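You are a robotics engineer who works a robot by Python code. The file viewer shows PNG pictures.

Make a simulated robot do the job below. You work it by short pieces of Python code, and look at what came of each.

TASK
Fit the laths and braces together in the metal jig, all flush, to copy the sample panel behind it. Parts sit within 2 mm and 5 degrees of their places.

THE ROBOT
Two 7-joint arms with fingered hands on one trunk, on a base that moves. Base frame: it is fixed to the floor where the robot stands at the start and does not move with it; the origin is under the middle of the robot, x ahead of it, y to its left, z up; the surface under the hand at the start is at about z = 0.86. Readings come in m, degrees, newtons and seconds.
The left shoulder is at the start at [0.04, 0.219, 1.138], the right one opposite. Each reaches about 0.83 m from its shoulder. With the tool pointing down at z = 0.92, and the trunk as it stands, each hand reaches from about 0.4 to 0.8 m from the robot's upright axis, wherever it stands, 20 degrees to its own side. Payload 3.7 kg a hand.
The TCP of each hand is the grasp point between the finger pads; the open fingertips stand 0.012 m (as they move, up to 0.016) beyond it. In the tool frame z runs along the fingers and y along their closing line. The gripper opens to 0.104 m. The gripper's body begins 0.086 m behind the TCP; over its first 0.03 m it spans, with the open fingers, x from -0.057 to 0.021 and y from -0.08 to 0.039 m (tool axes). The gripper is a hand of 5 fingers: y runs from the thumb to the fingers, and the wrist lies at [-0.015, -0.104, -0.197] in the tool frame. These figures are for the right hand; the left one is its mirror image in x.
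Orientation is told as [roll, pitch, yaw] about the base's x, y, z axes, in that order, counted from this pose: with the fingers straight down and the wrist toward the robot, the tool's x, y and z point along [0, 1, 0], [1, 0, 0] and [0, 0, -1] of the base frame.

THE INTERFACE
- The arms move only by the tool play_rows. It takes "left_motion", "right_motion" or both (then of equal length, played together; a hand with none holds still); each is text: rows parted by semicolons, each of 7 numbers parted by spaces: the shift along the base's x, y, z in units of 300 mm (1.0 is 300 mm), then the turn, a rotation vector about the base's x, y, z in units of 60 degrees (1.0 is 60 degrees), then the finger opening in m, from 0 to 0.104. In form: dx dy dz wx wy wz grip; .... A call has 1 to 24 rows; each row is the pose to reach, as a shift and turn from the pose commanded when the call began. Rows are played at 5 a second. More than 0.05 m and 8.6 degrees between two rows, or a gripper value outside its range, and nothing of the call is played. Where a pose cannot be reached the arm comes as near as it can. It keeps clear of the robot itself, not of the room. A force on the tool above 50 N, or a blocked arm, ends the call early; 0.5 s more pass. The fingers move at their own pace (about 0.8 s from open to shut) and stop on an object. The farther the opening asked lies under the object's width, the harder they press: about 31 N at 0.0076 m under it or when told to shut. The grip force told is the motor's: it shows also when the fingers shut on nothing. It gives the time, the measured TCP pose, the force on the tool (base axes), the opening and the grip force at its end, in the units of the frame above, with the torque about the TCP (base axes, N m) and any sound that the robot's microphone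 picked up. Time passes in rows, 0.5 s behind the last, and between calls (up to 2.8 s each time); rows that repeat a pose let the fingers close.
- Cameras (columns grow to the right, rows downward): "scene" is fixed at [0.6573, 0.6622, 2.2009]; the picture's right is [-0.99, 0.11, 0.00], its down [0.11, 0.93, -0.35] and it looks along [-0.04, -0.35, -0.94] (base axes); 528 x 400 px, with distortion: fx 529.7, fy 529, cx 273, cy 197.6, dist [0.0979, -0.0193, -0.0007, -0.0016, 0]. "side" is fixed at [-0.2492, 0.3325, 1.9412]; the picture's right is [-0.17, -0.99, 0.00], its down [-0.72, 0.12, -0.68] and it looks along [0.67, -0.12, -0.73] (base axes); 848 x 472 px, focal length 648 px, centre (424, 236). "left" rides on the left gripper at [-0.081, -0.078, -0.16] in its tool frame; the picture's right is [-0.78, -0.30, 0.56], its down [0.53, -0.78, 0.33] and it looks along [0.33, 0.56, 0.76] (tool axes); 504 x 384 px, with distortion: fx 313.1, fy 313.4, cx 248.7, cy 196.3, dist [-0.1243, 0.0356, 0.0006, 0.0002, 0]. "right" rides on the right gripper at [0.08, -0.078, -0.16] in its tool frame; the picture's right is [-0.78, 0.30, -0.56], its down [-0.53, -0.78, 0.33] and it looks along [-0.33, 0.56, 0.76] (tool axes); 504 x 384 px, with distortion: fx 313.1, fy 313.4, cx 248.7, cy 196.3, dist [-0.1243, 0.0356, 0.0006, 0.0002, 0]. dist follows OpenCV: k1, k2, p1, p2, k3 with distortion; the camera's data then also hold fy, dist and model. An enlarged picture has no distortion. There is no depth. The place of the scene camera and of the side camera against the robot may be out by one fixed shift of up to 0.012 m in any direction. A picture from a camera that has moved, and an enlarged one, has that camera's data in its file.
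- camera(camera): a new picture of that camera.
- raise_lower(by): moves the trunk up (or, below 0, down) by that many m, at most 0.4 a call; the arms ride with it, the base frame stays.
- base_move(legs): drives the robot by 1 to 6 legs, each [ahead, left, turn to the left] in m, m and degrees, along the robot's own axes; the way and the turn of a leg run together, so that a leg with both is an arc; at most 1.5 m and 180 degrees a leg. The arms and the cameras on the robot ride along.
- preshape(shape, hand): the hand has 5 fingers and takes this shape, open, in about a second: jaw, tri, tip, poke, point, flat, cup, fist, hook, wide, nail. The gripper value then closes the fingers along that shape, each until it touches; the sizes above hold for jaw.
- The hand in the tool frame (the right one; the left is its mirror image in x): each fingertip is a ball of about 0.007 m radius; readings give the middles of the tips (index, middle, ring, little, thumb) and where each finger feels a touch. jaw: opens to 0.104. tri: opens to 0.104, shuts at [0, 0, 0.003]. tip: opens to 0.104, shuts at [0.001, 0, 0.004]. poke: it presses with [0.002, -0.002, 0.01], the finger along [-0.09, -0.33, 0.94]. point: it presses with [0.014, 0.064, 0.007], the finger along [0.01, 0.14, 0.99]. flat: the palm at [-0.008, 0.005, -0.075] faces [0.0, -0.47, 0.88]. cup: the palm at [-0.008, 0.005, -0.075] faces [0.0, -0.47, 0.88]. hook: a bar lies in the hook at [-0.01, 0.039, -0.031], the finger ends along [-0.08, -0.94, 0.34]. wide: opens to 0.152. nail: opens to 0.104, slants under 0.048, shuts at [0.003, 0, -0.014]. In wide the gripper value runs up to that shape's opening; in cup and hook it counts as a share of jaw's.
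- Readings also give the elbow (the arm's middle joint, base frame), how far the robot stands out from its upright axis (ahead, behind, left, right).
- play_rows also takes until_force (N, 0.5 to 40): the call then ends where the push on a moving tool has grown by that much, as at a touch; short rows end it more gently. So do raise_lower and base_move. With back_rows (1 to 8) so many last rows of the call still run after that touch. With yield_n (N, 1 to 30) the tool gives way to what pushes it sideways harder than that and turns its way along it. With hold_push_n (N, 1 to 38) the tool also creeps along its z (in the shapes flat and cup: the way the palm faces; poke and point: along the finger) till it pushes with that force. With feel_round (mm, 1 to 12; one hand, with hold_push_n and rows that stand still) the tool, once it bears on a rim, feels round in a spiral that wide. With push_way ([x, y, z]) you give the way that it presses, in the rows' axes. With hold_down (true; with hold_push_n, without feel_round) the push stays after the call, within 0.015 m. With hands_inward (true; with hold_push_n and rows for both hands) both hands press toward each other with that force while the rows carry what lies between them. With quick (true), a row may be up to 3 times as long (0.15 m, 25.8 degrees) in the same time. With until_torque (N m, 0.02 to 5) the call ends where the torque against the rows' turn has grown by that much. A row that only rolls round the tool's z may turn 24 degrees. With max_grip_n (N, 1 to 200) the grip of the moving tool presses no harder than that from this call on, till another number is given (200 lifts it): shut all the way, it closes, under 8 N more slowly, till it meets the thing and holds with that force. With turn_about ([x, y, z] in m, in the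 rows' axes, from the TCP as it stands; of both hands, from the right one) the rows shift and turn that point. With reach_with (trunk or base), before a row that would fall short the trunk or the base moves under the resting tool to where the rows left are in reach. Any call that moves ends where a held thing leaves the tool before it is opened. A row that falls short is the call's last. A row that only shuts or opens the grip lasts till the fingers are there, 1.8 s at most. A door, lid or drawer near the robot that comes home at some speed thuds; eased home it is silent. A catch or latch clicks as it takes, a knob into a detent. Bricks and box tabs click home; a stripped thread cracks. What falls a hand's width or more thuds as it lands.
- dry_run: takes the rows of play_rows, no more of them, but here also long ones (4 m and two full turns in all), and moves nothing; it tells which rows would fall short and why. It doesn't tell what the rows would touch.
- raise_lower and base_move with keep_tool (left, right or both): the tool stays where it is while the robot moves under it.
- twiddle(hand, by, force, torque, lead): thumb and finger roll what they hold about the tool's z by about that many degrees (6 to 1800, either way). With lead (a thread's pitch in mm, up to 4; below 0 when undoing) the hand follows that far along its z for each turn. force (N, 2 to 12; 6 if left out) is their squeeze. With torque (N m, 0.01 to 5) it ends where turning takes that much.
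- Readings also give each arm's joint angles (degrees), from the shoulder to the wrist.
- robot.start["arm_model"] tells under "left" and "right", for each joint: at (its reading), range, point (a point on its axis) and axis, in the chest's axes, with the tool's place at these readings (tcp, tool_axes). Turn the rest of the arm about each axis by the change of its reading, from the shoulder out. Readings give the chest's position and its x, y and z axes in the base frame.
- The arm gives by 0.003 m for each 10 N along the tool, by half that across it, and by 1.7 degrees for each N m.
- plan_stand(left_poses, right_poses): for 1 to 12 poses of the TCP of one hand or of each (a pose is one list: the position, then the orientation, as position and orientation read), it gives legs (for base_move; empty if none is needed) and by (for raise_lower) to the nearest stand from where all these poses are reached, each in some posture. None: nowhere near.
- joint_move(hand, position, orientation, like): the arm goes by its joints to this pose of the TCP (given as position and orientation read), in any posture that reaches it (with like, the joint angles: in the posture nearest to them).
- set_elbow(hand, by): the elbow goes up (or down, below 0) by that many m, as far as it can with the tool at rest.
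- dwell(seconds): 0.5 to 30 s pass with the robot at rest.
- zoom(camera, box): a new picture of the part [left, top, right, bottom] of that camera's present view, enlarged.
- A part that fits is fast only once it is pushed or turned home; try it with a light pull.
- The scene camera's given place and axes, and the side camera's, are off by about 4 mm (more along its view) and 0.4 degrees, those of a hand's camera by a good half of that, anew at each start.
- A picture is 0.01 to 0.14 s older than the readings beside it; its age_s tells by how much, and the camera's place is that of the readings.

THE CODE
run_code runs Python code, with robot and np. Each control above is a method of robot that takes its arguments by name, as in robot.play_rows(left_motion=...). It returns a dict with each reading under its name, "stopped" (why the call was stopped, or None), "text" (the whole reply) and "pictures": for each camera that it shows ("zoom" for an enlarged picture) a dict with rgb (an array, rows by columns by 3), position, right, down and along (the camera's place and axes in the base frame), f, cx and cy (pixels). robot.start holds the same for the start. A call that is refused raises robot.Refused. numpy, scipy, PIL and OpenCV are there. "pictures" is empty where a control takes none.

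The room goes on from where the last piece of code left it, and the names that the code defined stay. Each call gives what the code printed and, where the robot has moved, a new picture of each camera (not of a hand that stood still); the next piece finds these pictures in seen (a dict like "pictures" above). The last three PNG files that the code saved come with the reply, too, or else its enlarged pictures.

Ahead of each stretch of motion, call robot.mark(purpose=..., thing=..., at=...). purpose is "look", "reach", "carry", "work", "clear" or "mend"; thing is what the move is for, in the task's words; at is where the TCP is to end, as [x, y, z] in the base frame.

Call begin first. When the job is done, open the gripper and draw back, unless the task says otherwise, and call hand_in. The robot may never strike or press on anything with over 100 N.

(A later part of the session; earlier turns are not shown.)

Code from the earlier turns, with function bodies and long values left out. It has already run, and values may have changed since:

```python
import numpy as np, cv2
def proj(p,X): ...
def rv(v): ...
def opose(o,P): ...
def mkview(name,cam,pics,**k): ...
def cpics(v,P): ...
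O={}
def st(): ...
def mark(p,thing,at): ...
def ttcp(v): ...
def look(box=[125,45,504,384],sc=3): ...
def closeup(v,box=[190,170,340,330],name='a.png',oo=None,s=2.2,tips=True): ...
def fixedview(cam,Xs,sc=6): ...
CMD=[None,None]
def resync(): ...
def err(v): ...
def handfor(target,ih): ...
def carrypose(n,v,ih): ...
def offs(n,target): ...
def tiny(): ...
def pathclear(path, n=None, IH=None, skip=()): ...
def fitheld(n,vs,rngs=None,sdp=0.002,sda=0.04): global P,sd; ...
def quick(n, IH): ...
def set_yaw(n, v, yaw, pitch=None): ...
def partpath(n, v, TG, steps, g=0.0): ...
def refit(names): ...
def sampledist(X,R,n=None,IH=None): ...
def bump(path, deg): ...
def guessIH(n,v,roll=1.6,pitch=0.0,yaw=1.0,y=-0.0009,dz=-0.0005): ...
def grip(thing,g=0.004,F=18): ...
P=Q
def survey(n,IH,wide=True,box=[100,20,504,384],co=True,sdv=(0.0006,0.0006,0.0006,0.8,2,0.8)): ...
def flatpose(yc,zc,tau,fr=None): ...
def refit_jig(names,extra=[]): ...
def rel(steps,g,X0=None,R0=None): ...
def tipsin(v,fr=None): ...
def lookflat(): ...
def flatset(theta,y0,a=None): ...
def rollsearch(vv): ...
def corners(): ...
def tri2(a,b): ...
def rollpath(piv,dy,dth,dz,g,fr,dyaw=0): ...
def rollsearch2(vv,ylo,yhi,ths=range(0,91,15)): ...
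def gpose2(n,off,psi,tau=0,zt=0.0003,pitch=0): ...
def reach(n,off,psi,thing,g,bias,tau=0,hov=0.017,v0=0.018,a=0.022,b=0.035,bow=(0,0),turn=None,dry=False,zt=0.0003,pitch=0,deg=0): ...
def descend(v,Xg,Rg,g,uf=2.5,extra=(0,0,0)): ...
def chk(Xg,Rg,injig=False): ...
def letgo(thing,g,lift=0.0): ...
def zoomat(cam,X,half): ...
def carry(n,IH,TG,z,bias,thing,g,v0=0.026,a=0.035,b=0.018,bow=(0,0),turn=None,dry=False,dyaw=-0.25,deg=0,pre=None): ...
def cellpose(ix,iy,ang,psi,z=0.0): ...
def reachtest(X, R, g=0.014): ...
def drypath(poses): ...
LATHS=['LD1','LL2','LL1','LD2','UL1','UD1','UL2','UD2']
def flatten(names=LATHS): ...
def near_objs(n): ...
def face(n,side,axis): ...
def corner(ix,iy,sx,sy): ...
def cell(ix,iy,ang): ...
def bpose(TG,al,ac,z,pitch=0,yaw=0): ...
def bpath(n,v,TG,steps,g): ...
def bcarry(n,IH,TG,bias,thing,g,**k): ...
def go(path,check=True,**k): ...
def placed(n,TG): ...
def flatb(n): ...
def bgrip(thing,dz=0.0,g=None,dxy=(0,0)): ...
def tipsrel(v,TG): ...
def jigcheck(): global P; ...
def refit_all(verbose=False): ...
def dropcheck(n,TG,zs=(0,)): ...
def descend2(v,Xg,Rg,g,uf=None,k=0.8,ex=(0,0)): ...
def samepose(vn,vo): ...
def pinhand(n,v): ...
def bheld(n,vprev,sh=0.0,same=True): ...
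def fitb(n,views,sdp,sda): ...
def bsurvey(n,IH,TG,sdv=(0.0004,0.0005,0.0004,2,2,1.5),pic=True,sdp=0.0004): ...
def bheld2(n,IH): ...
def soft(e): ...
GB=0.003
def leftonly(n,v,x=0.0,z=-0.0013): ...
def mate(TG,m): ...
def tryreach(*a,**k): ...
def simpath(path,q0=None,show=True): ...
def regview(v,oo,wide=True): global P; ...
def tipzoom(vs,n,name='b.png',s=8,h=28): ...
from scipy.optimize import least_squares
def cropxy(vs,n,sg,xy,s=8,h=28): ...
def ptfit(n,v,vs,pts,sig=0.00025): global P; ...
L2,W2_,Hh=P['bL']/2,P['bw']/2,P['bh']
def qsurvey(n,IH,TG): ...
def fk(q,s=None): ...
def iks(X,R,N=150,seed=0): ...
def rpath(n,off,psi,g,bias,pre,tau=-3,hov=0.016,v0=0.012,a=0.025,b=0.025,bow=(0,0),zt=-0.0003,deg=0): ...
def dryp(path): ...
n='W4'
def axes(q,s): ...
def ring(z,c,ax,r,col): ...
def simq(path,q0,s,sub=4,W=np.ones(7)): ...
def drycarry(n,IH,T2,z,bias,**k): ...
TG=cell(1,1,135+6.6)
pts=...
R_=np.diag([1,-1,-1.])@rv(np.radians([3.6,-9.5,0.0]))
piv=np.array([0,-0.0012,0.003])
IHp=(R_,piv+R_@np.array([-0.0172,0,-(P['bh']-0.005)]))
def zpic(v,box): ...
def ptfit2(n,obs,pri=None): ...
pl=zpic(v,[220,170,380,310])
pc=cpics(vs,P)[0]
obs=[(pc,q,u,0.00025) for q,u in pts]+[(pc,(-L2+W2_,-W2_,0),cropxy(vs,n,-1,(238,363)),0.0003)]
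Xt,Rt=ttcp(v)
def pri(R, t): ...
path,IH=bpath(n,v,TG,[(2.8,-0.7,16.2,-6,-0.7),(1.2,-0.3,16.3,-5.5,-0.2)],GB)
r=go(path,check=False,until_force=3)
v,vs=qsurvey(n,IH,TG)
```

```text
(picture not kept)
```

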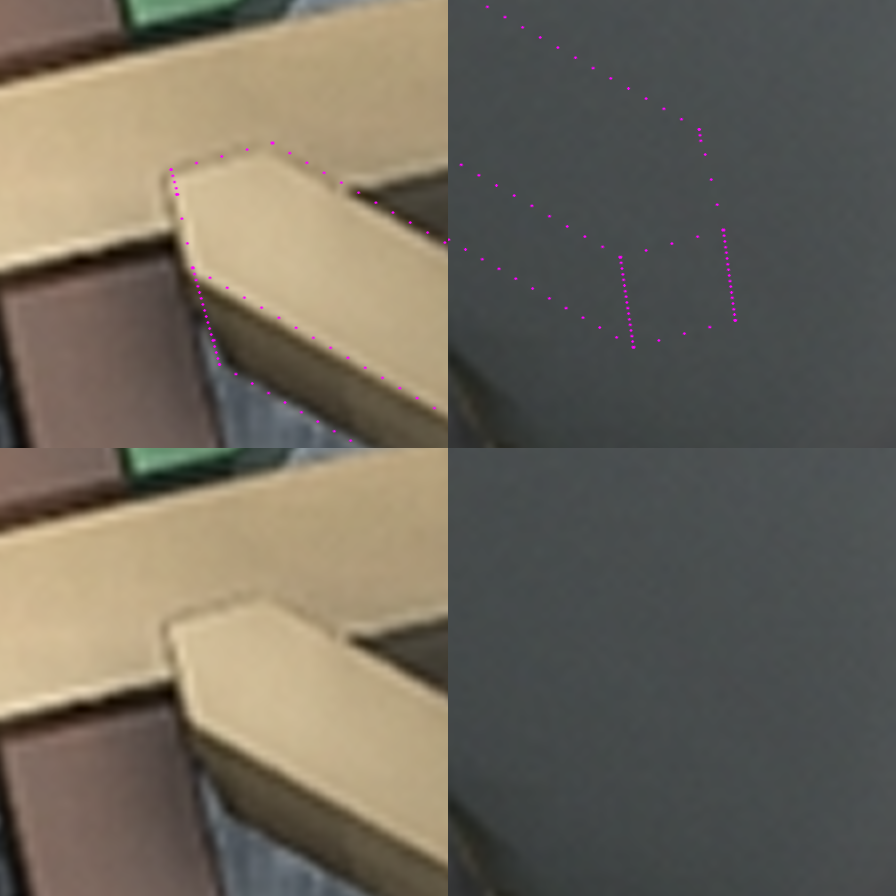

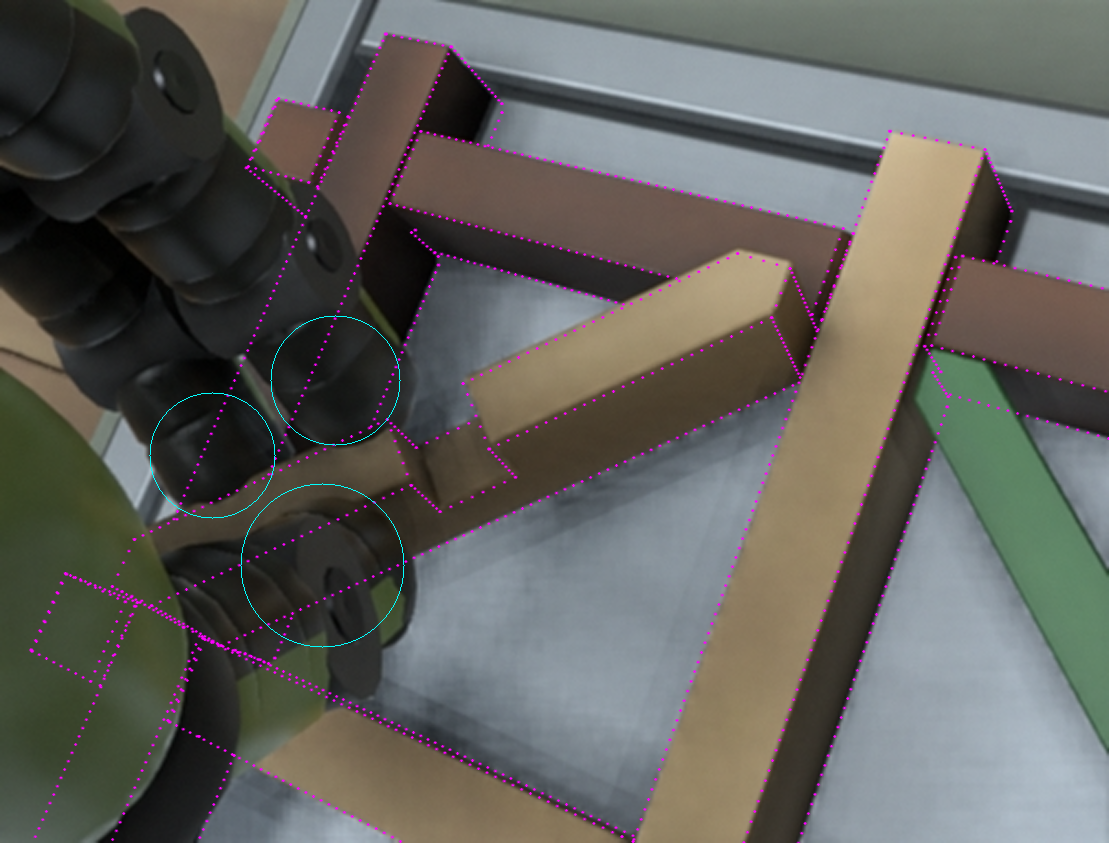

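```python
path,IH=bpath(n,v,TG,[(0.2,-0.1,16.9,-4.5,0),(-0.05,0.0,16.3,-3.2,0.1)],GB)
mark('carry','light brace',handfor(TG,IH)[0]); r=go(path,check=False,until_force=3)
if r['stopped']: resync()
v,vs=qsurvey(n,IH,TG); closeup(v,[220,170,380,310],'a.png',[O[k] for k in [n]+LATHS],2.2)
```

```text
t 304.2 stop None pos [0.5774, 0.3644, 0.9206] [-7.7, -2.4, 53.2] F [0.1, 0.0, -0.7] w 0.0057 grip 12.8 q [73.0, 106.3, -80.8, 110.2, 53.7, -65.1, 84.3] chest [0.1009, -0.1536, 1.1292]
   | left_touch: [[-0.0096, 0.0042, 0.0028], [0.0085, 0.0035, 0.0028], -, -, [-0.0004, -0.0038, 0.0032]]
reg (598, 0.081) left429 [-1.53  0.84 -0.16] [0.107 0.092 0.044]
true-cmd mm [-1.07  1.54 -0.78] deg [ 0.01 -0.01 -0.1 ]
W4 ends (along,across,up) mm [ 0.02  0.74 13.5 ] [-0.09  1.02 17.62] roll,pitch,yaw [-0.07 -3.04  0.2 ]
at 304 s; pictures: scene, side, t.png, b.png, a.png
```

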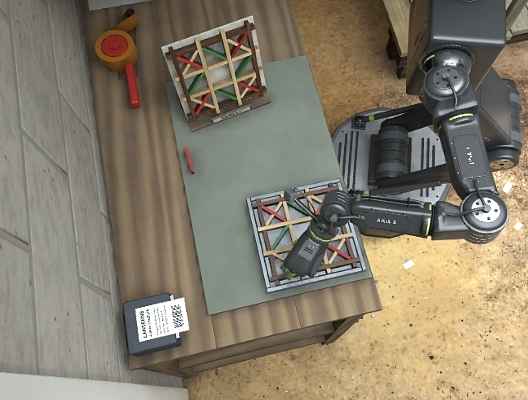

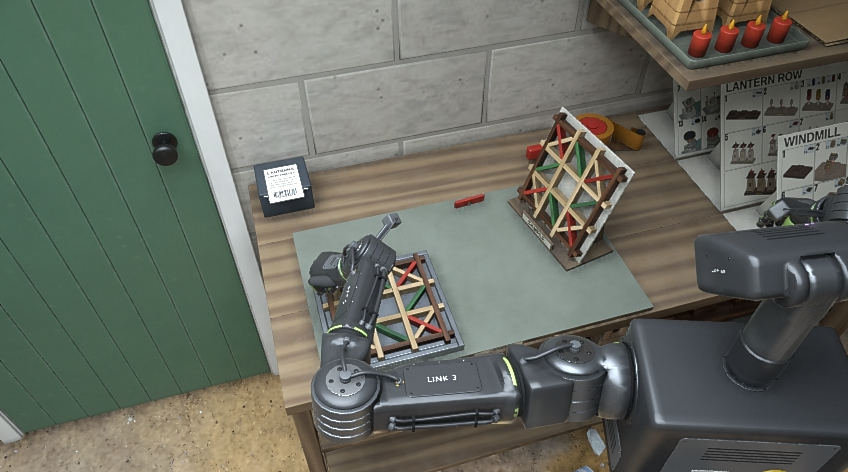

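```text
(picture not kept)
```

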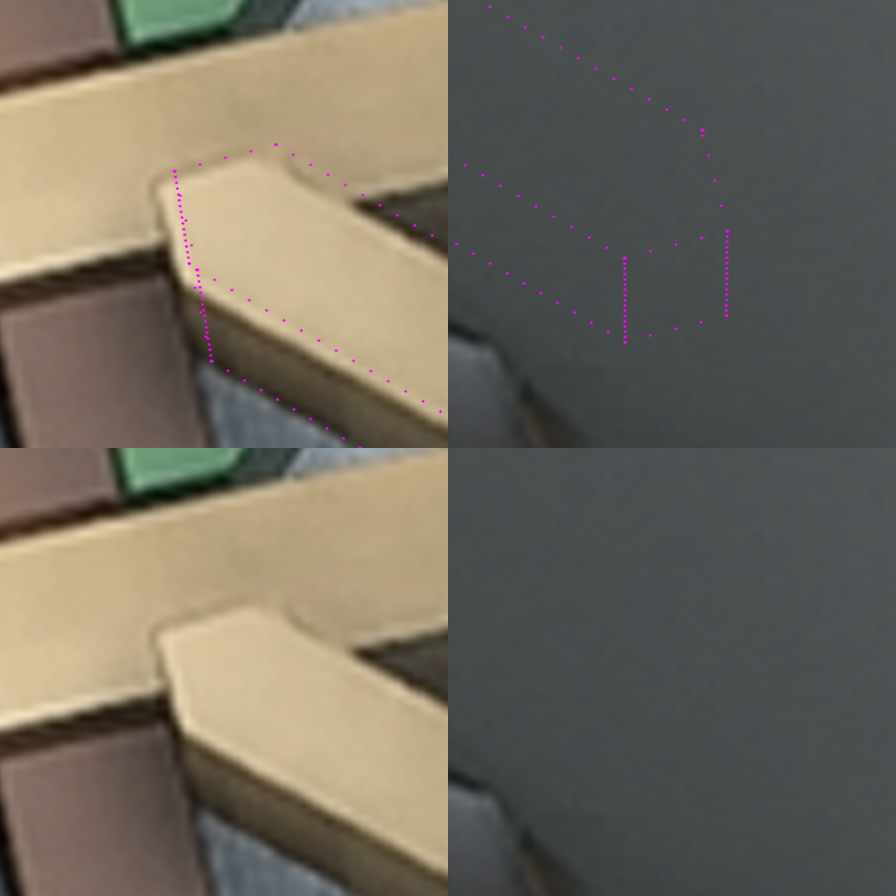

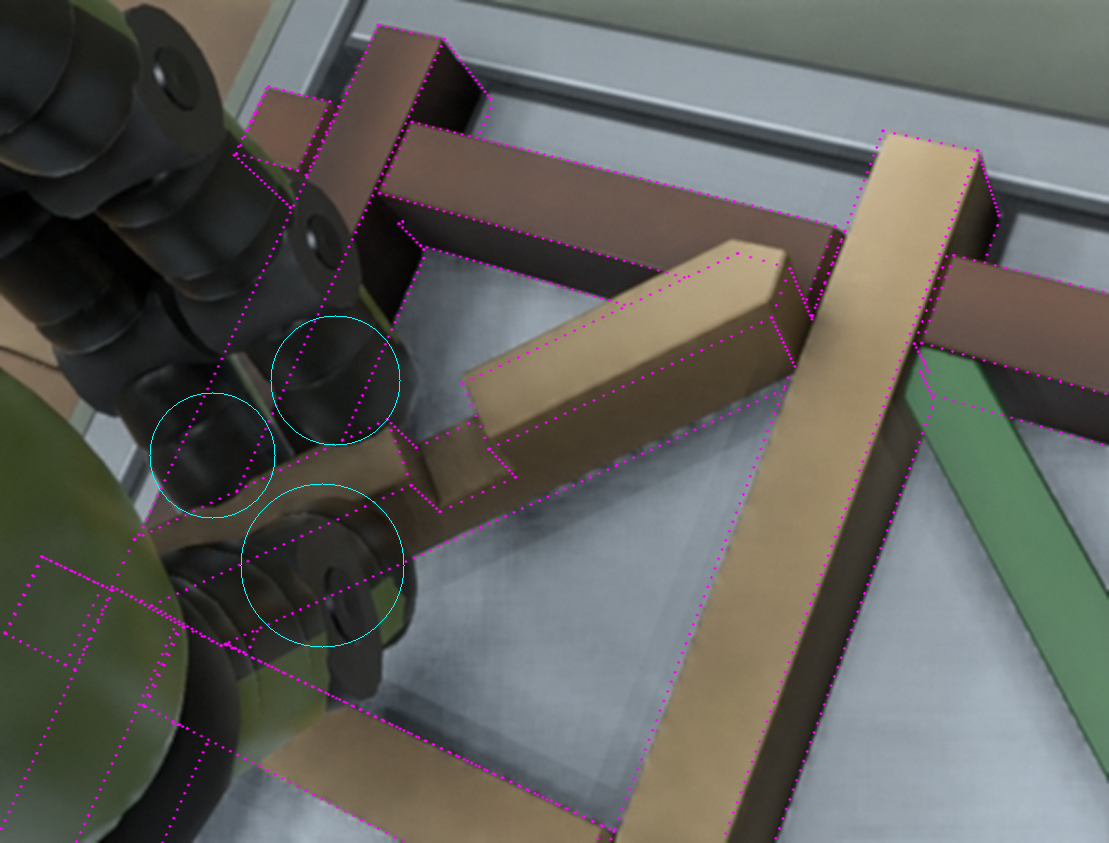

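```python
X1=CMD[0]+TG[0]@np.array([-0.0001,-0.0007,0.0002]); mark('carry','light brace',X1)
r=go([(X1,CMD[1],GB)],check=False)
v,vs=qsurvey(n,IH,TG); closeup(v,[220,170,380,310],'a.png',[O[k] for k in [n]+LATHS],2.2)
```

```text
t 304.7 stop None pos [0.5776, 0.3646, 0.921] [-7.7, -2.4, 53.2] F [-0.6, -0.3, 1.5] w 0.0062 grip 13.3 q [73.0, 106.2, -80.7, 110.1, 53.8, -65.1, 84.2] chest [0.101, -0.1536, 1.1292]
   | left_touch: [[-0.0093, 0.0039, 0.0031], [0.0083, 0.0045, 0.0033], -, -, [0.0008, -0.005, 0.0031]]
reg (593, 0.093) left431 [-1.63  0.89 -0.24] [0.09  0.081 0.035]
true-cmd mm [-1.45  1.31 -0.66] deg [-0.    0.01 -0.12]
W4 ends (along,across,up) mm [ 0.08  0.49 13.82] [-0.03  0.73 17.95] roll,pitch,yaw [-0.05 -3.05  0.18]
at 305 s; pictures: scene, side, t.png, b.png, a.png
```

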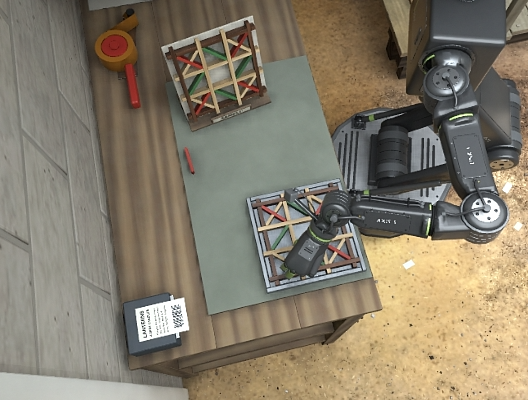

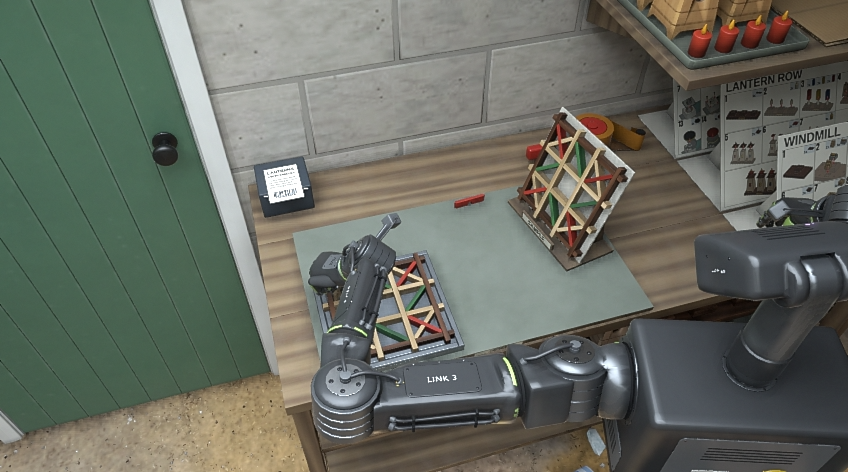

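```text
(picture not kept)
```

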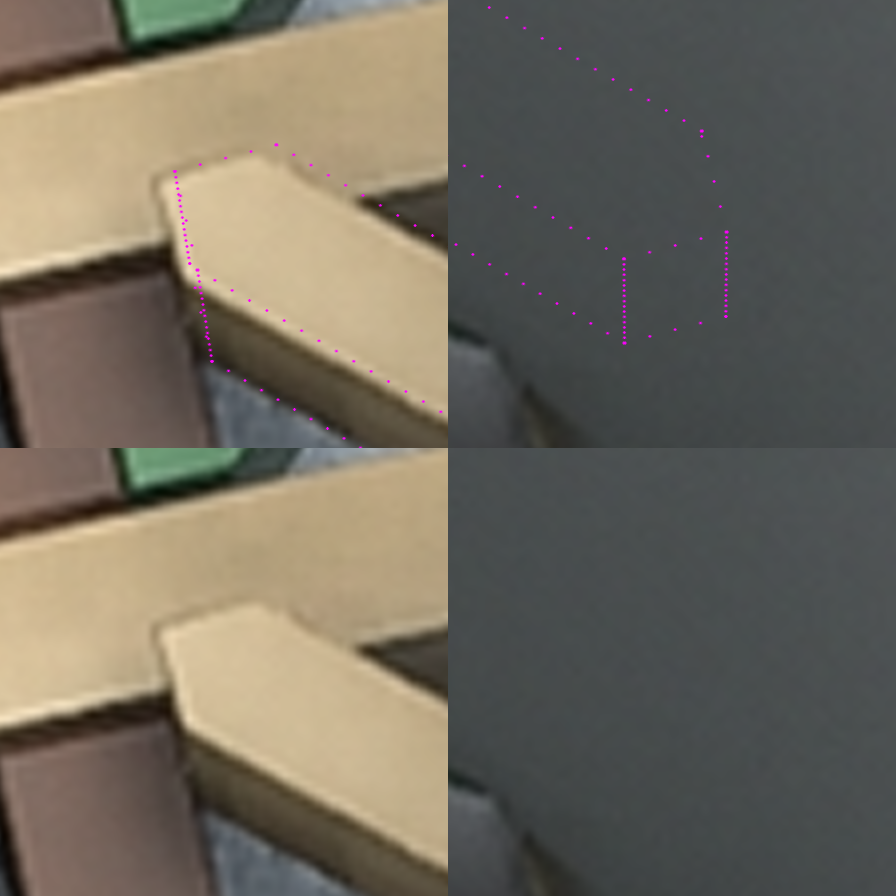

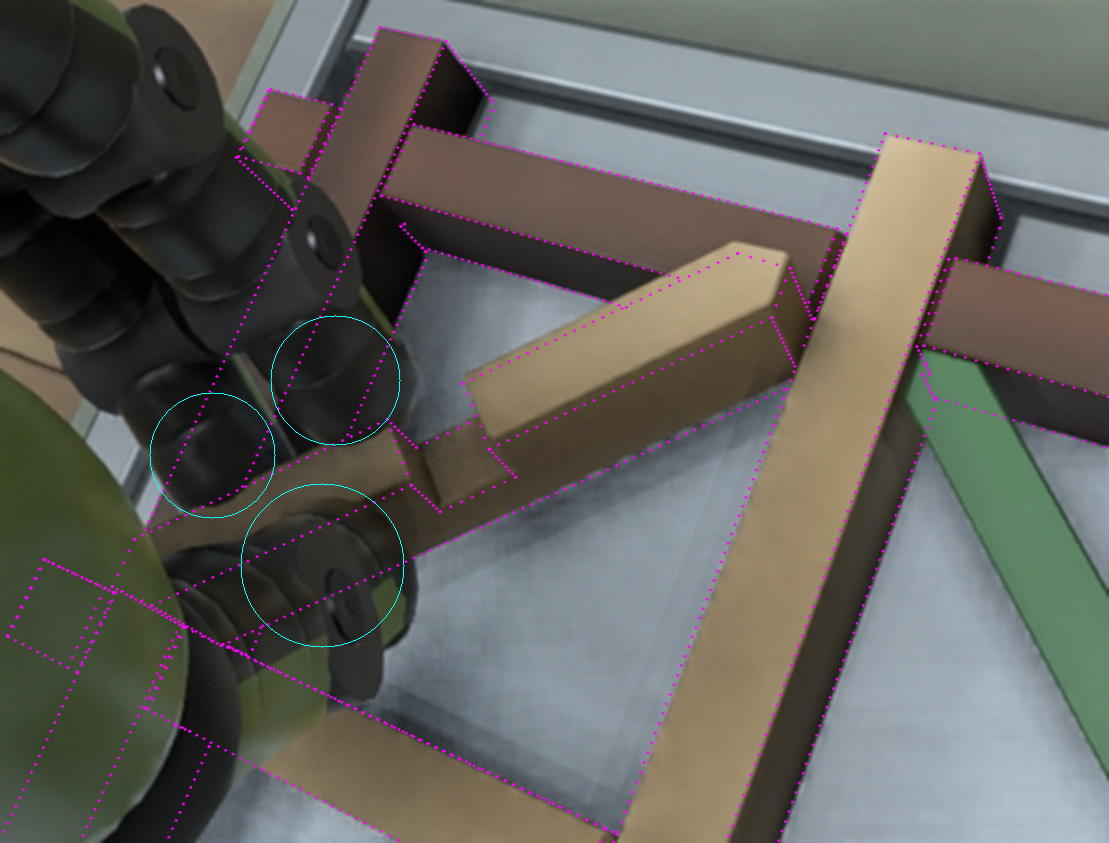

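```python
X1=CMD[0]+TG[0]@np.array([-0.0001,-0.0007,0.0001]); mark('carry','light brace',X1)
r=go([(X1,CMD[1],GB)],check=False)
v,vs=qsurvey(n,IH,TG); fitheld(n,[v],None,0.0002,0.012); IH2=pinhand(n,v); e,w=offs(n,TG); tipzoom(vs,n); closeup(v,[220,170,380,310],'a.png',[O[k] for k in [n]+LATHS],2.2)
```

```text
t 305.1 stop None pos [0.5796, 0.3656, 0.921] [-7.7, -2.4, 53.2] F [-0.4, 1.3, -0.3] w 0.0062 grip 13.3 q [73.0, 106.0, -80.7, 109.9, 53.8, -65.1, 84.2] chest [0.1009, -0.1536, 1.1292]
   | left_touch: [[-0.0087, 0.0041, 0.0029], [0.0081, 0.0033, 0.0028], -, -, [-0.0002, -0.0039, 0.0025]]
reg (500, 0.085) left433 [-2.84 -0.39  0.22] [ 0.043 -0.003  0.065]
true-cmd mm [-0.84  0.93 -0.97] deg [-0.09 -0.06 -0.14]
W4 ends (along,across,up) mm [-0.76 -0.26 13.71] [-0.87 -0.04 17.7 ] roll,pitch,yaw [-0.02 -2.94  0.16]
fit W4 [('left', 150, 0.106)] sd [0.11 0.12 0.18] [0.28 0.35 0.47]
in hand: top [-16.91  -1.04   4.05] roll,pitch,yaw [  3.92 -10.84  -0.32]
W4 ends (along,across,up) mm [-0.93 -0.69 13.73] [-1.05  0.28 17.86] roll,pitch,yaw [ 1.54 -3.04  0.76]
at 305 s; pictures: scene, side, t.png, b.png, a.png
```

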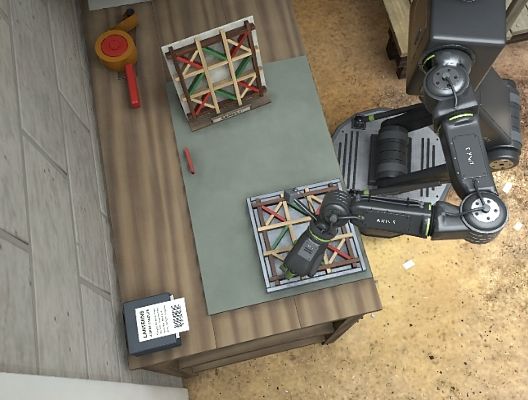

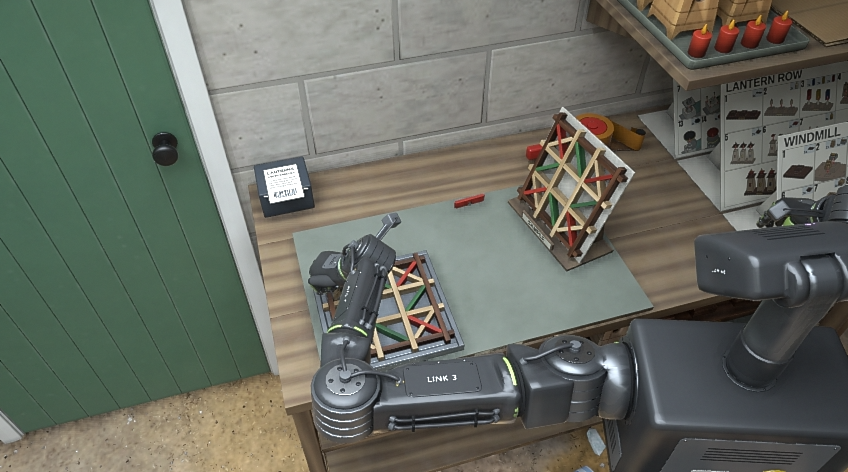

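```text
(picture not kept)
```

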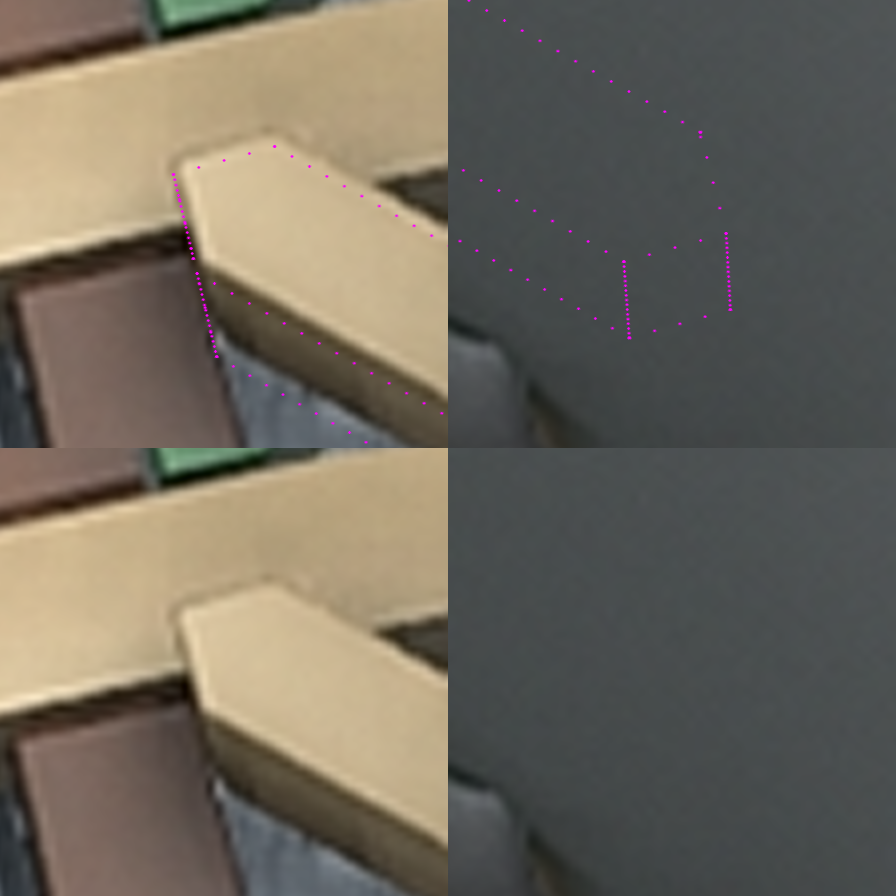

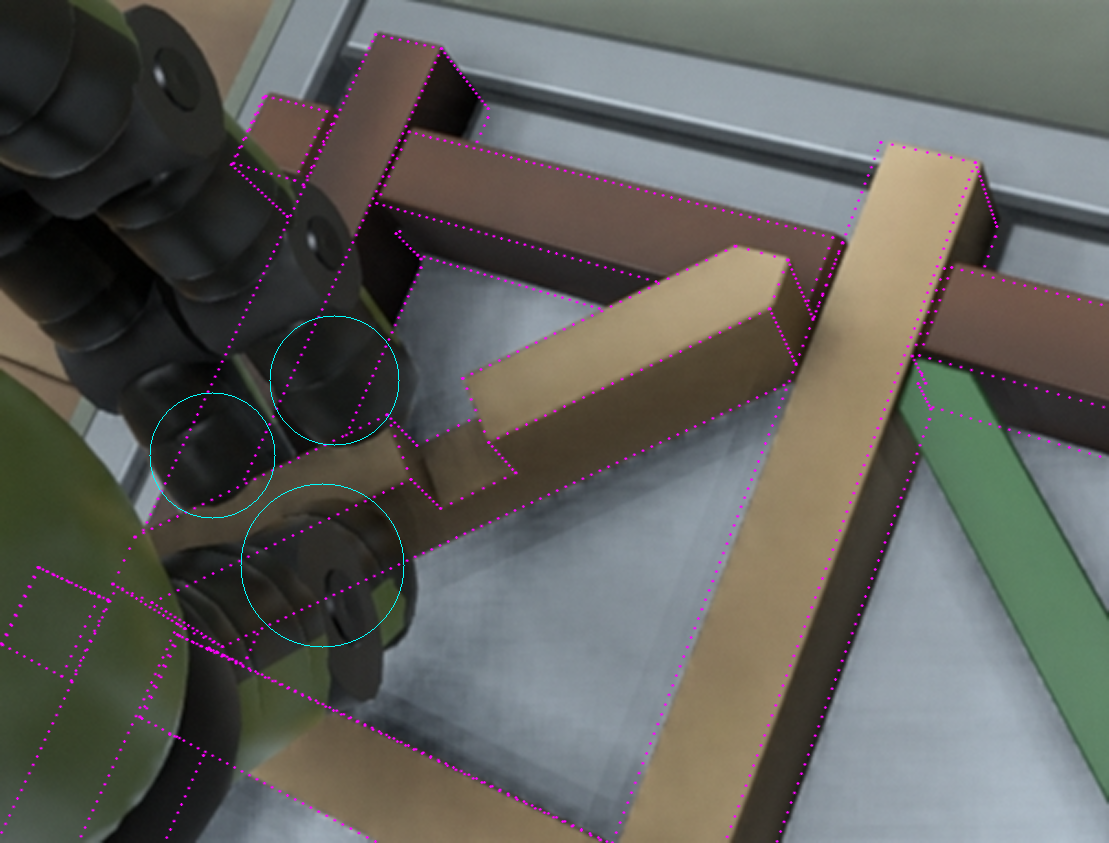

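```python
path,IH=bpath(n,v,TG,[(-0.7,-0.15,14.3,-1.8,0.5,),(-0.5,-0.15,12.0,-0.8,0.4)],GB)
mark('carry','light brace',handfor(TG,IH)[0]); r=go(path,check=False,until_force=3)
if r['stopped']: resync()
v,vs=qsurvey(n,IH,TG); T=tipsrel(v,TG); closeup(v,[220,170,380,310],'a.png',[O[k] for k in [n]+LATHS],2.2)
```

```text
t 305.9 stop None pos [0.5777, 0.3657, 0.9176] [-9.9, -4.0, 52.7] F [-0.4, -0.2, -0.3] w 0.0062 grip 13.4 q [72.7, 107.8, -82.6, 111.5, 51.1, -61.1, 87.0] chest [0.1008, -0.1536, 1.1292]
   | left_touch: [[-0.0086, 0.0038, 0.0029], [0.0082, 0.0033, 0.0032], -, -, [-0.0002, -0.0042, 0.0032]]
reg (536, 0.105) left435 [-1.83  1.2  -1.6 ] [ 0.032 -0.021  0.038]
true-cmd mm [-0.93  1.18  0.27] deg [ 0.29 -0.08 -0.29]
W4 ends (along,across,up) mm [-0.21 -0.52 12.49] [-0.22 -0.18 13.85] roll,pitch,yaw [-0.31 -1.01  0.25]
index, middle, thumb in the slot frame [[7.8, -10.2, 31.1], [24.6, -10.5, 27.9], [16.1, 7.4, 28.8]]
at 306 s; pictures: scene, left, side, t.png, b.png, a.png
```

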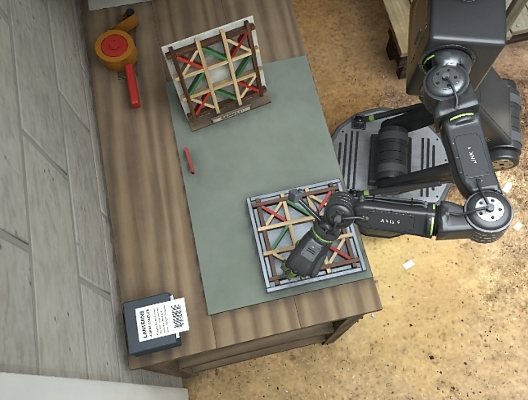

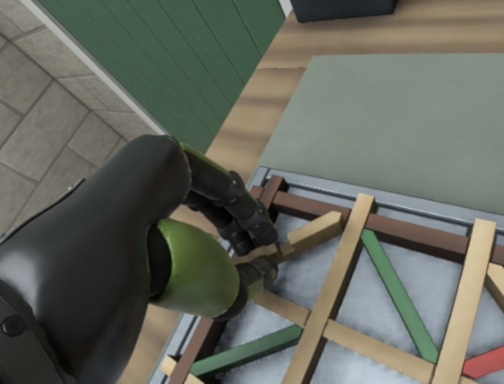

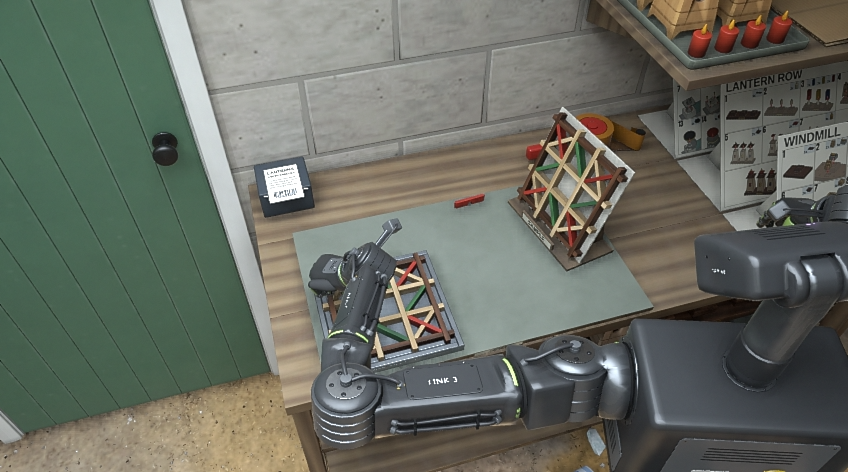

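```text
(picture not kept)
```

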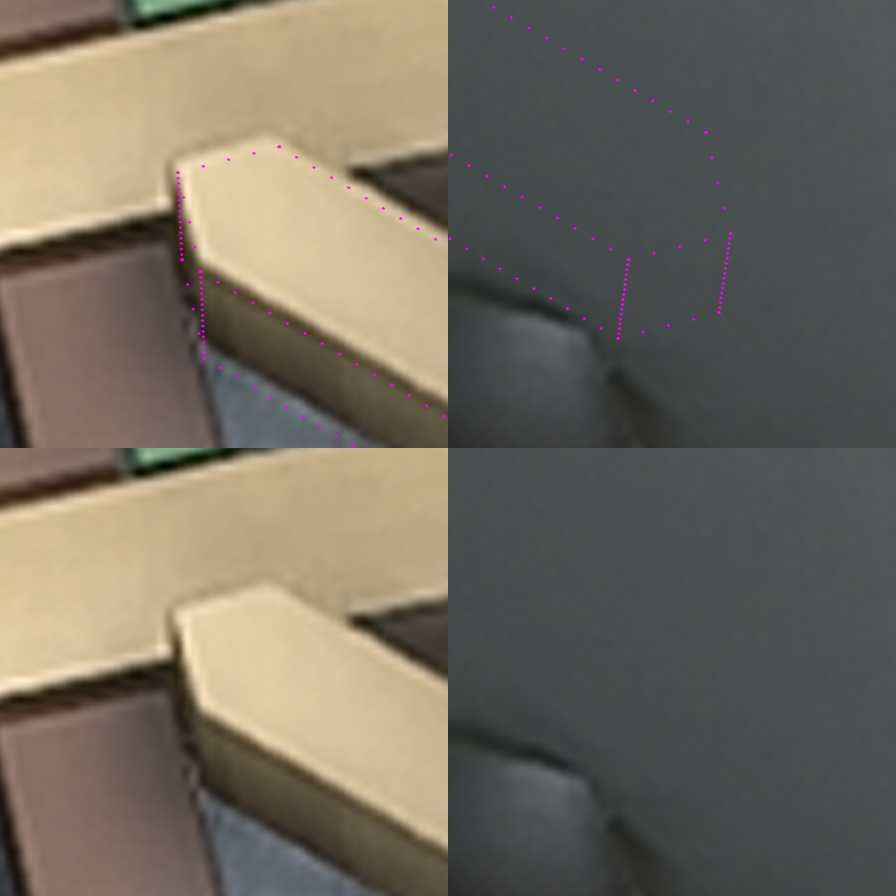

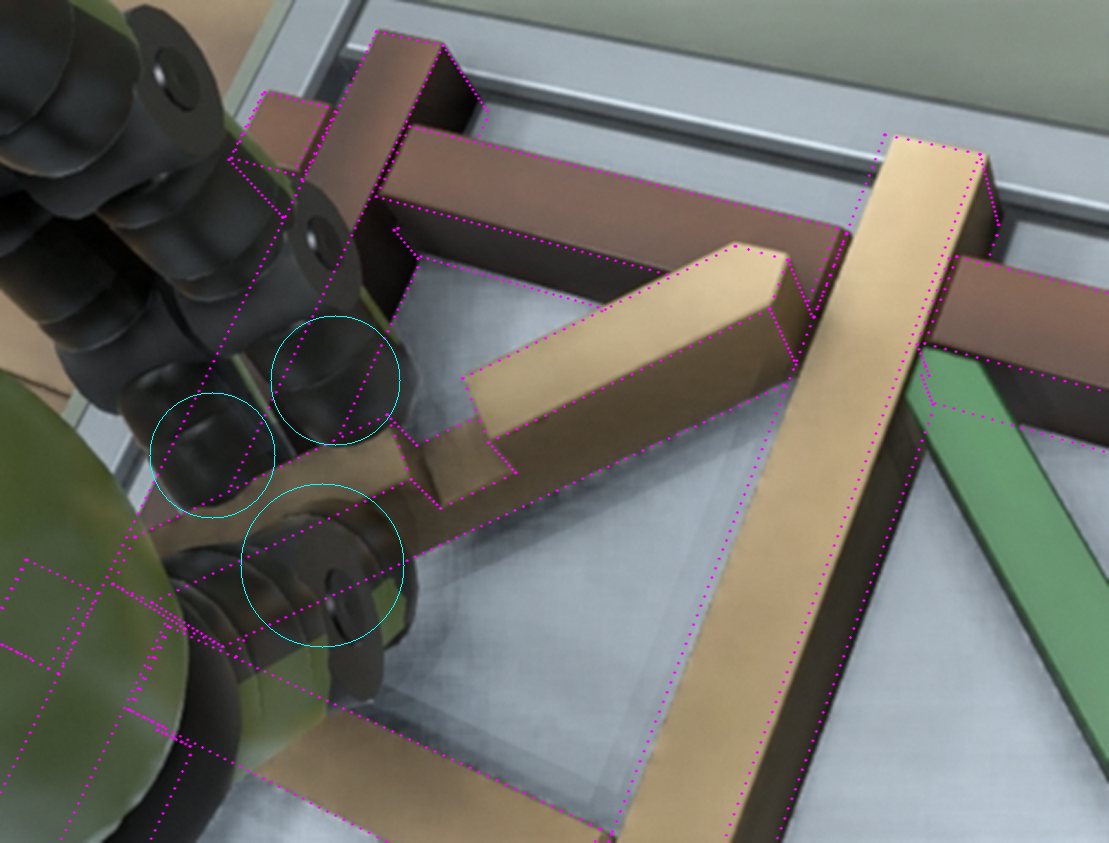

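```python
X1=CMD[0]+np.array([0,0,-0.0028]); mark('carry','light brace',X1)
r=go([(X1,CMD[1],GB)],check=False)
letgo('light brace',0.0145,0.0008); placed(n,TG)
v=look([100,20,504,384]); regview(v,near_objs(n)); err(v); tiny()
closeup(v,[220,170,380,310],'a.png',[O[n]],2.2,tips=False)
vs=fixedview('scene',[TG[1]+[0,0,0.01]]); tipzoom(vs,n)
```

```text
t 306.5 stop None pos [0.5775, 0.3658, 0.9142] [-9.8, -4.0, 52.7] F [0.7, 0.3, 0.0] w 0.0062 grip 13.7 q [72.5, 107.7, -83.0, 111.5, 50.7, -60.6, 87.4] chest [0.101, -0.1536, 1.1292]
   | left_touch: [[-0.0087, 0.004, 0.0029], [0.0082, 0.0031, 0.0029], -, -, [-0.0007, -0.0037, 0.0023]]
t 307.6 stop None pos [0.5772, 0.3661, 0.9148] [-9.8, -4.0, 52.7] F [-0.3, 0.4, 0.0] w 0.0156 grip 0.2 q [72.5, 107.7, -82.9, 111.4, 50.8, -60.8, 87.3] chest [0.101, -0.1536, 1.1292]
reg (549, 0.105) left437 [-1.55  0.42 -0.58] [ 0.052 -0.024  0.072]
true-cmd mm [-0.71  1.16 -0.46] deg [ 0.23 -0.03 -0.32]
at 308 s; pictures: scene, left, side, t.png, a.png, b.png
```

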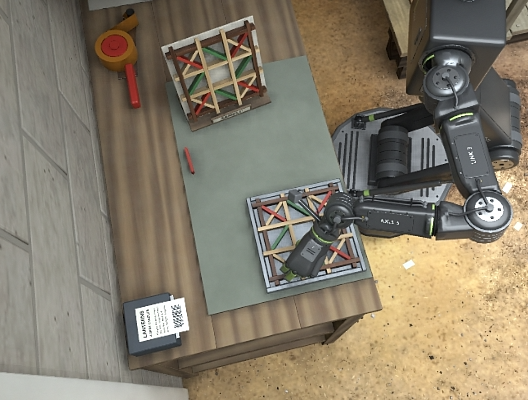

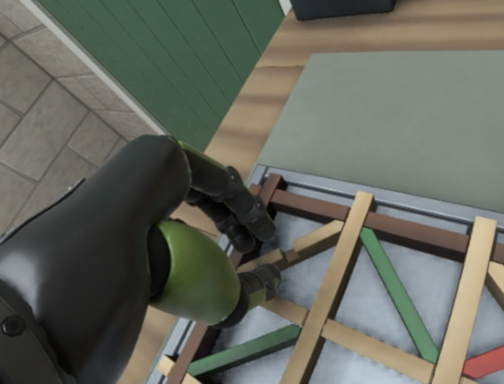

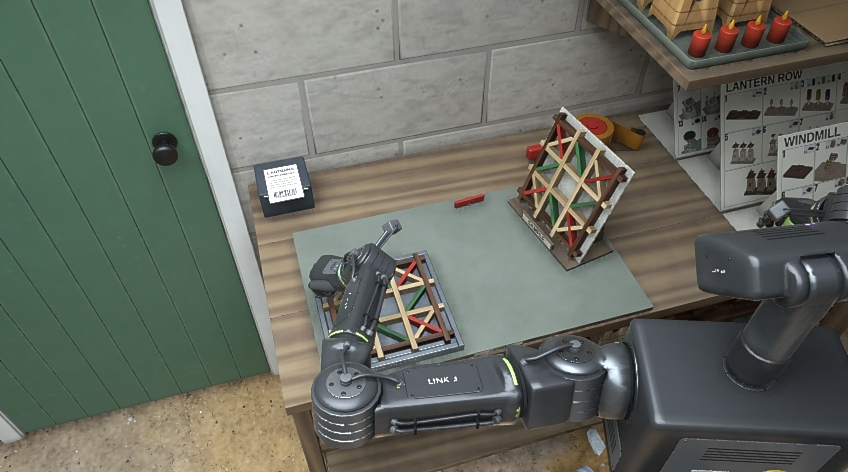

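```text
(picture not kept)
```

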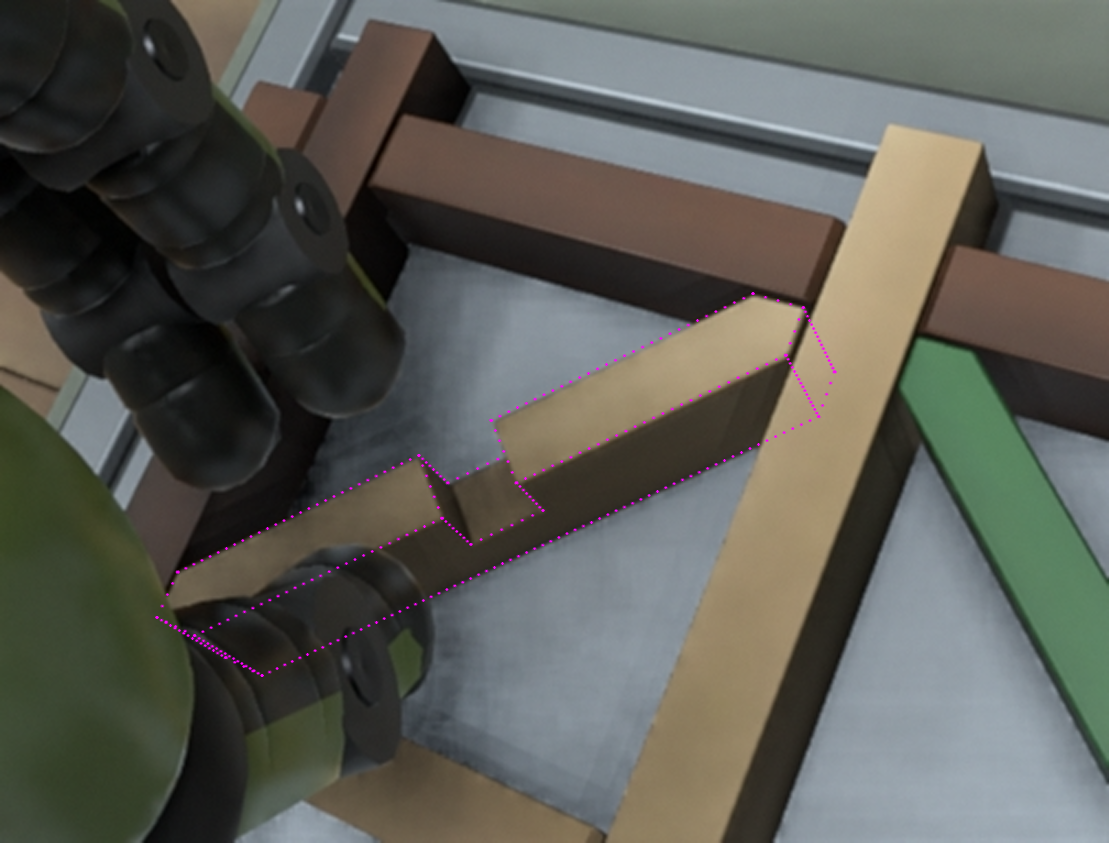

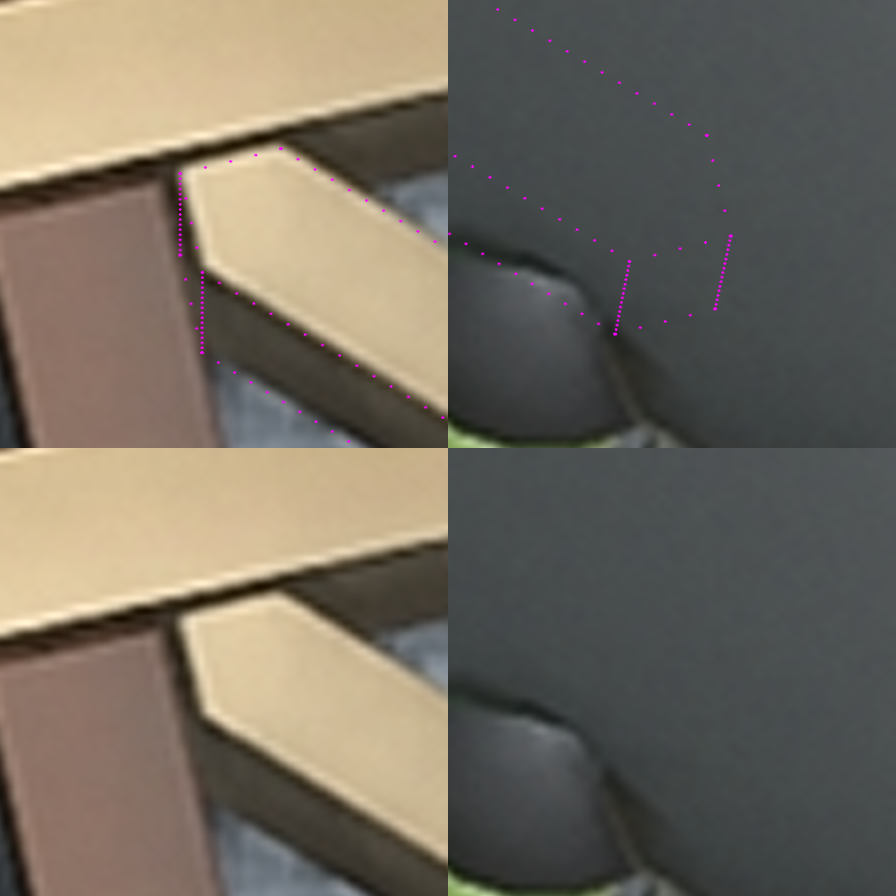

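```python
S0=st()
for bow,deg in [((0,0),0),((0,0),-10),((0.02,0.02),0)]:
    path,Xg,Rg=rpath('R3',0.0,11,0.017,(1.8,0.5,-0.6),[],bow=bow,deg=deg,v0=0.008,b=0.03,zt=0.0)
    print(bow,deg,len(path),dryp(path),[sampledist(X,R) for X,R,g in path[-6:]],sampledist(Xg,Rg)); pathclear(path)
    o=simq(path,S0['left_joint angles'],S0); print([np.round(e,2).tolist() for q,e in o[::2]],np.round(o[-1][0]))
tiny()
```

```text
(0, 0) 0 14 every row is in reach [153, 121, 93, 71, 57, 52] 45
clear UD1:3 UD1:12 UL1:17 G3:20 LD2:21 jig:33 jig:33 :99 :99 :99 R3:24 R3:19 R3:16 :99
[[0.19, 0.37, 1.16], [0.22, 0.37, 1.15], [0.28, 0.35, 1.13], [0.34, 0.33, 1.11], [0.39, 0.29, 1.1], [0.44, 0.24, 1.1], [0.46, 0.21, 1.09]] [ 79.  46. -78.  74.  49. -68.  56.]
(0, 0) -10 14 every row is in reach [166, 130, 98, 74, 57, 52] 45
clear UD1:3 UD1:12 UL1:17 G3:20 LD2:21 jig:33 jig:32 :99 :99 :99 R3:24 R3:19 R3:16 :99
[[0.19, 0.37, 1.16], [0.21, 0.37, 1.15], [0.27, 0.36, 1.13], [0.33, 0.34, 1.12], [0.38, 0.3, 1.11], [0.43, 0.25, 1.1], [0.46, 0.21, 1.09]] [ 79.  46. -78.  74.  49. -68.  57.]
(0.02, 0.02) 0 14 every row is in reach [160, 126, 96, 73, 57, 52] 45
clear UD1:3 UD1:12 UL1:17 G3:20 jig:32 jig:33 :99 :99 :99 :99 R3:24 R3:20 :99 :99
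[[0.19, 0.37, 1.16], [0.23, 0.37, 1.14], [0.29, 0.35, 1.13], [0.35, 0.32, 1.11], [0.4, 0.29, 1.1], [0.44, 0.24, 1.1], [0.46, 0.21, 1.09]] [ 79.  46. -78.  74.  49. -68.  57.]
at 308 s; pictures: scene, side, t.png
```

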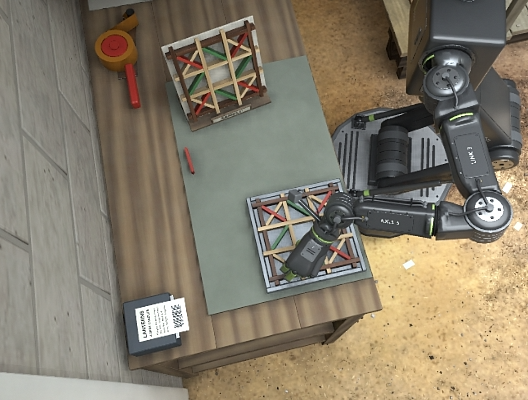

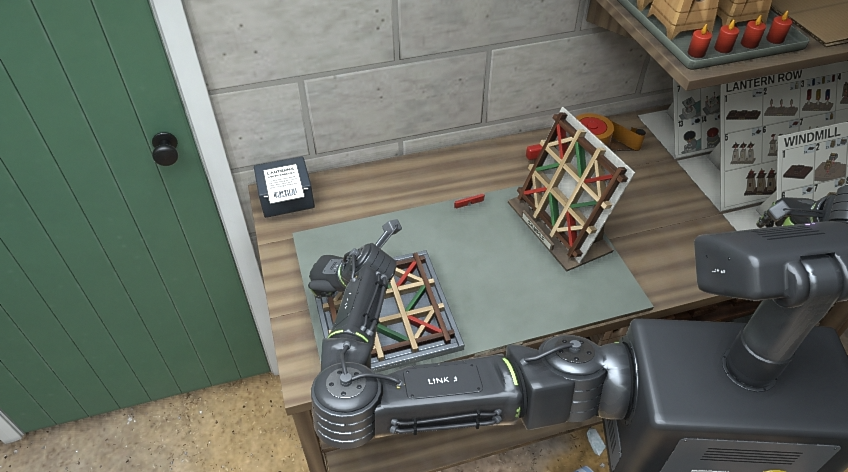

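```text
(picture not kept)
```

```python
n='R3'
path,Xg,Rg=rpath(n,0.0,11,0.017,(1.8,0.5,-0.3),[],v0=0.008,b=0.03,zt=0.0)
mark('reach','red brace',Xg); r=go(path)
refit_all()
for m in ['G4','W2','W1','W3','G3','R4','G1','R1','R2','G2','W4']: flatb(m)
v=chk(Xg,Rg,True); T=tipsrel(v,opose(O[n],P))
```

```text
t 311.4 stop None pos [0.8155, 0.0415, 0.9059] [0.2, -2.9, 11.1] F [0.1, 0.0, 0.0] w 0.0152 grip 0.1 q [80.3, 46.2, -79.3, 74.0, 49.8, -67.6, 57.2] chest [0.1016, -0.1556, 1.1295]
G4 ends (along,across,up) mm [-1.23  0.04  0.16] [-1.24 -0.48  0.29] roll,pitch,yaw [ 0.11 -0.09 -0.38]
W2 ends (along,across,up) mm [-0.62  0.02 -0.03] [-0.62  1.12 -0.12] roll,pitch,yaw [0.2  0.06 0.81]
W1 ends (along,across,up) mm [0.14 0.06 0.12] [0.13 0.5  0.01] roll,pitch,yaw [-0.14  0.08  0.32]
W3 ends (along,across,up) mm [ 0.11  0.44 -0.37] [0.11 0.61 0.15] roll,pitch,yaw [ 0.01 -0.38  0.12]
G3 ends (along,across,up) mm [ 0.05  0.55 -0.31] [ 0.04 -0.7  -0.63] roll,pitch,yaw [-0.16  0.24 -0.92]
R4 ends (along,across,up) mm [0.34 0.34 0.07] [ 0.34  0.3  -0.02] roll,pitch,yaw [-0.08  0.07 -0.03]
G1 ends (along,across,up) mm [-0.21  0.04  0.11] [-0.21  0.04  0.25] roll,pitch,yaw [-0.37 -0.11  0.  ]
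R1 ends (along,across,up) mm [ 0.29 -0.29  0.05] [ 0.29 -0.26  0.25] roll,pitch,yaw [-0.32 -0.15  0.02]
R2 ends (along,across,up) mm [ 0.43 -0.3   0.08] [ 0.43 -0.76  0.19] roll,pitch,yaw [-0.3  -0.08 -0.34]
G2 ends (along,across,up) mm [ 0.41  0.01 -0.1 ] [ 0.41 -0.9  -0.3 ] roll,pitch,yaw [-0.12  0.15 -0.67]
W4 ends (along,across,up) mm [-0.18  0.26 -0.12] [-0.18  0.09 -0.18] roll,pitch,yaw [ 0.15  0.04 -0.12]
lath end heights {'LD1': [-0.1, -0.0], 'LL2': [-0.3, -0.3], 'LL1': [-0.2, -0.5], 'LD2': [-0.4, -0.4], 'UL1': [-0.4, -0.1], 'UD1': [-0.1, -0.2], 'UL2': [-0.4, -0.1], 'UD2': [-0.1, -0.3]}
reg (60, 0.045) left441 [-1.    0.93  0.14] [ 0.002 -0.002  0.009]
true-cmd mm [ 1.87 -0.35 -0.88] deg [0.04 0.06 0.04]
hand - wanted, tool axes mm [ -0.85   0.71 -15.41] deg [0.05 0.04 0.26]
index, middle, thumb in the slot frame [[-9.6, -15.9, 29.4], [6.9, -17.0, 29.4], [-0.8, 14.6, 29.0]]
at 311 s; pictures: scene, left, side, t.png
```

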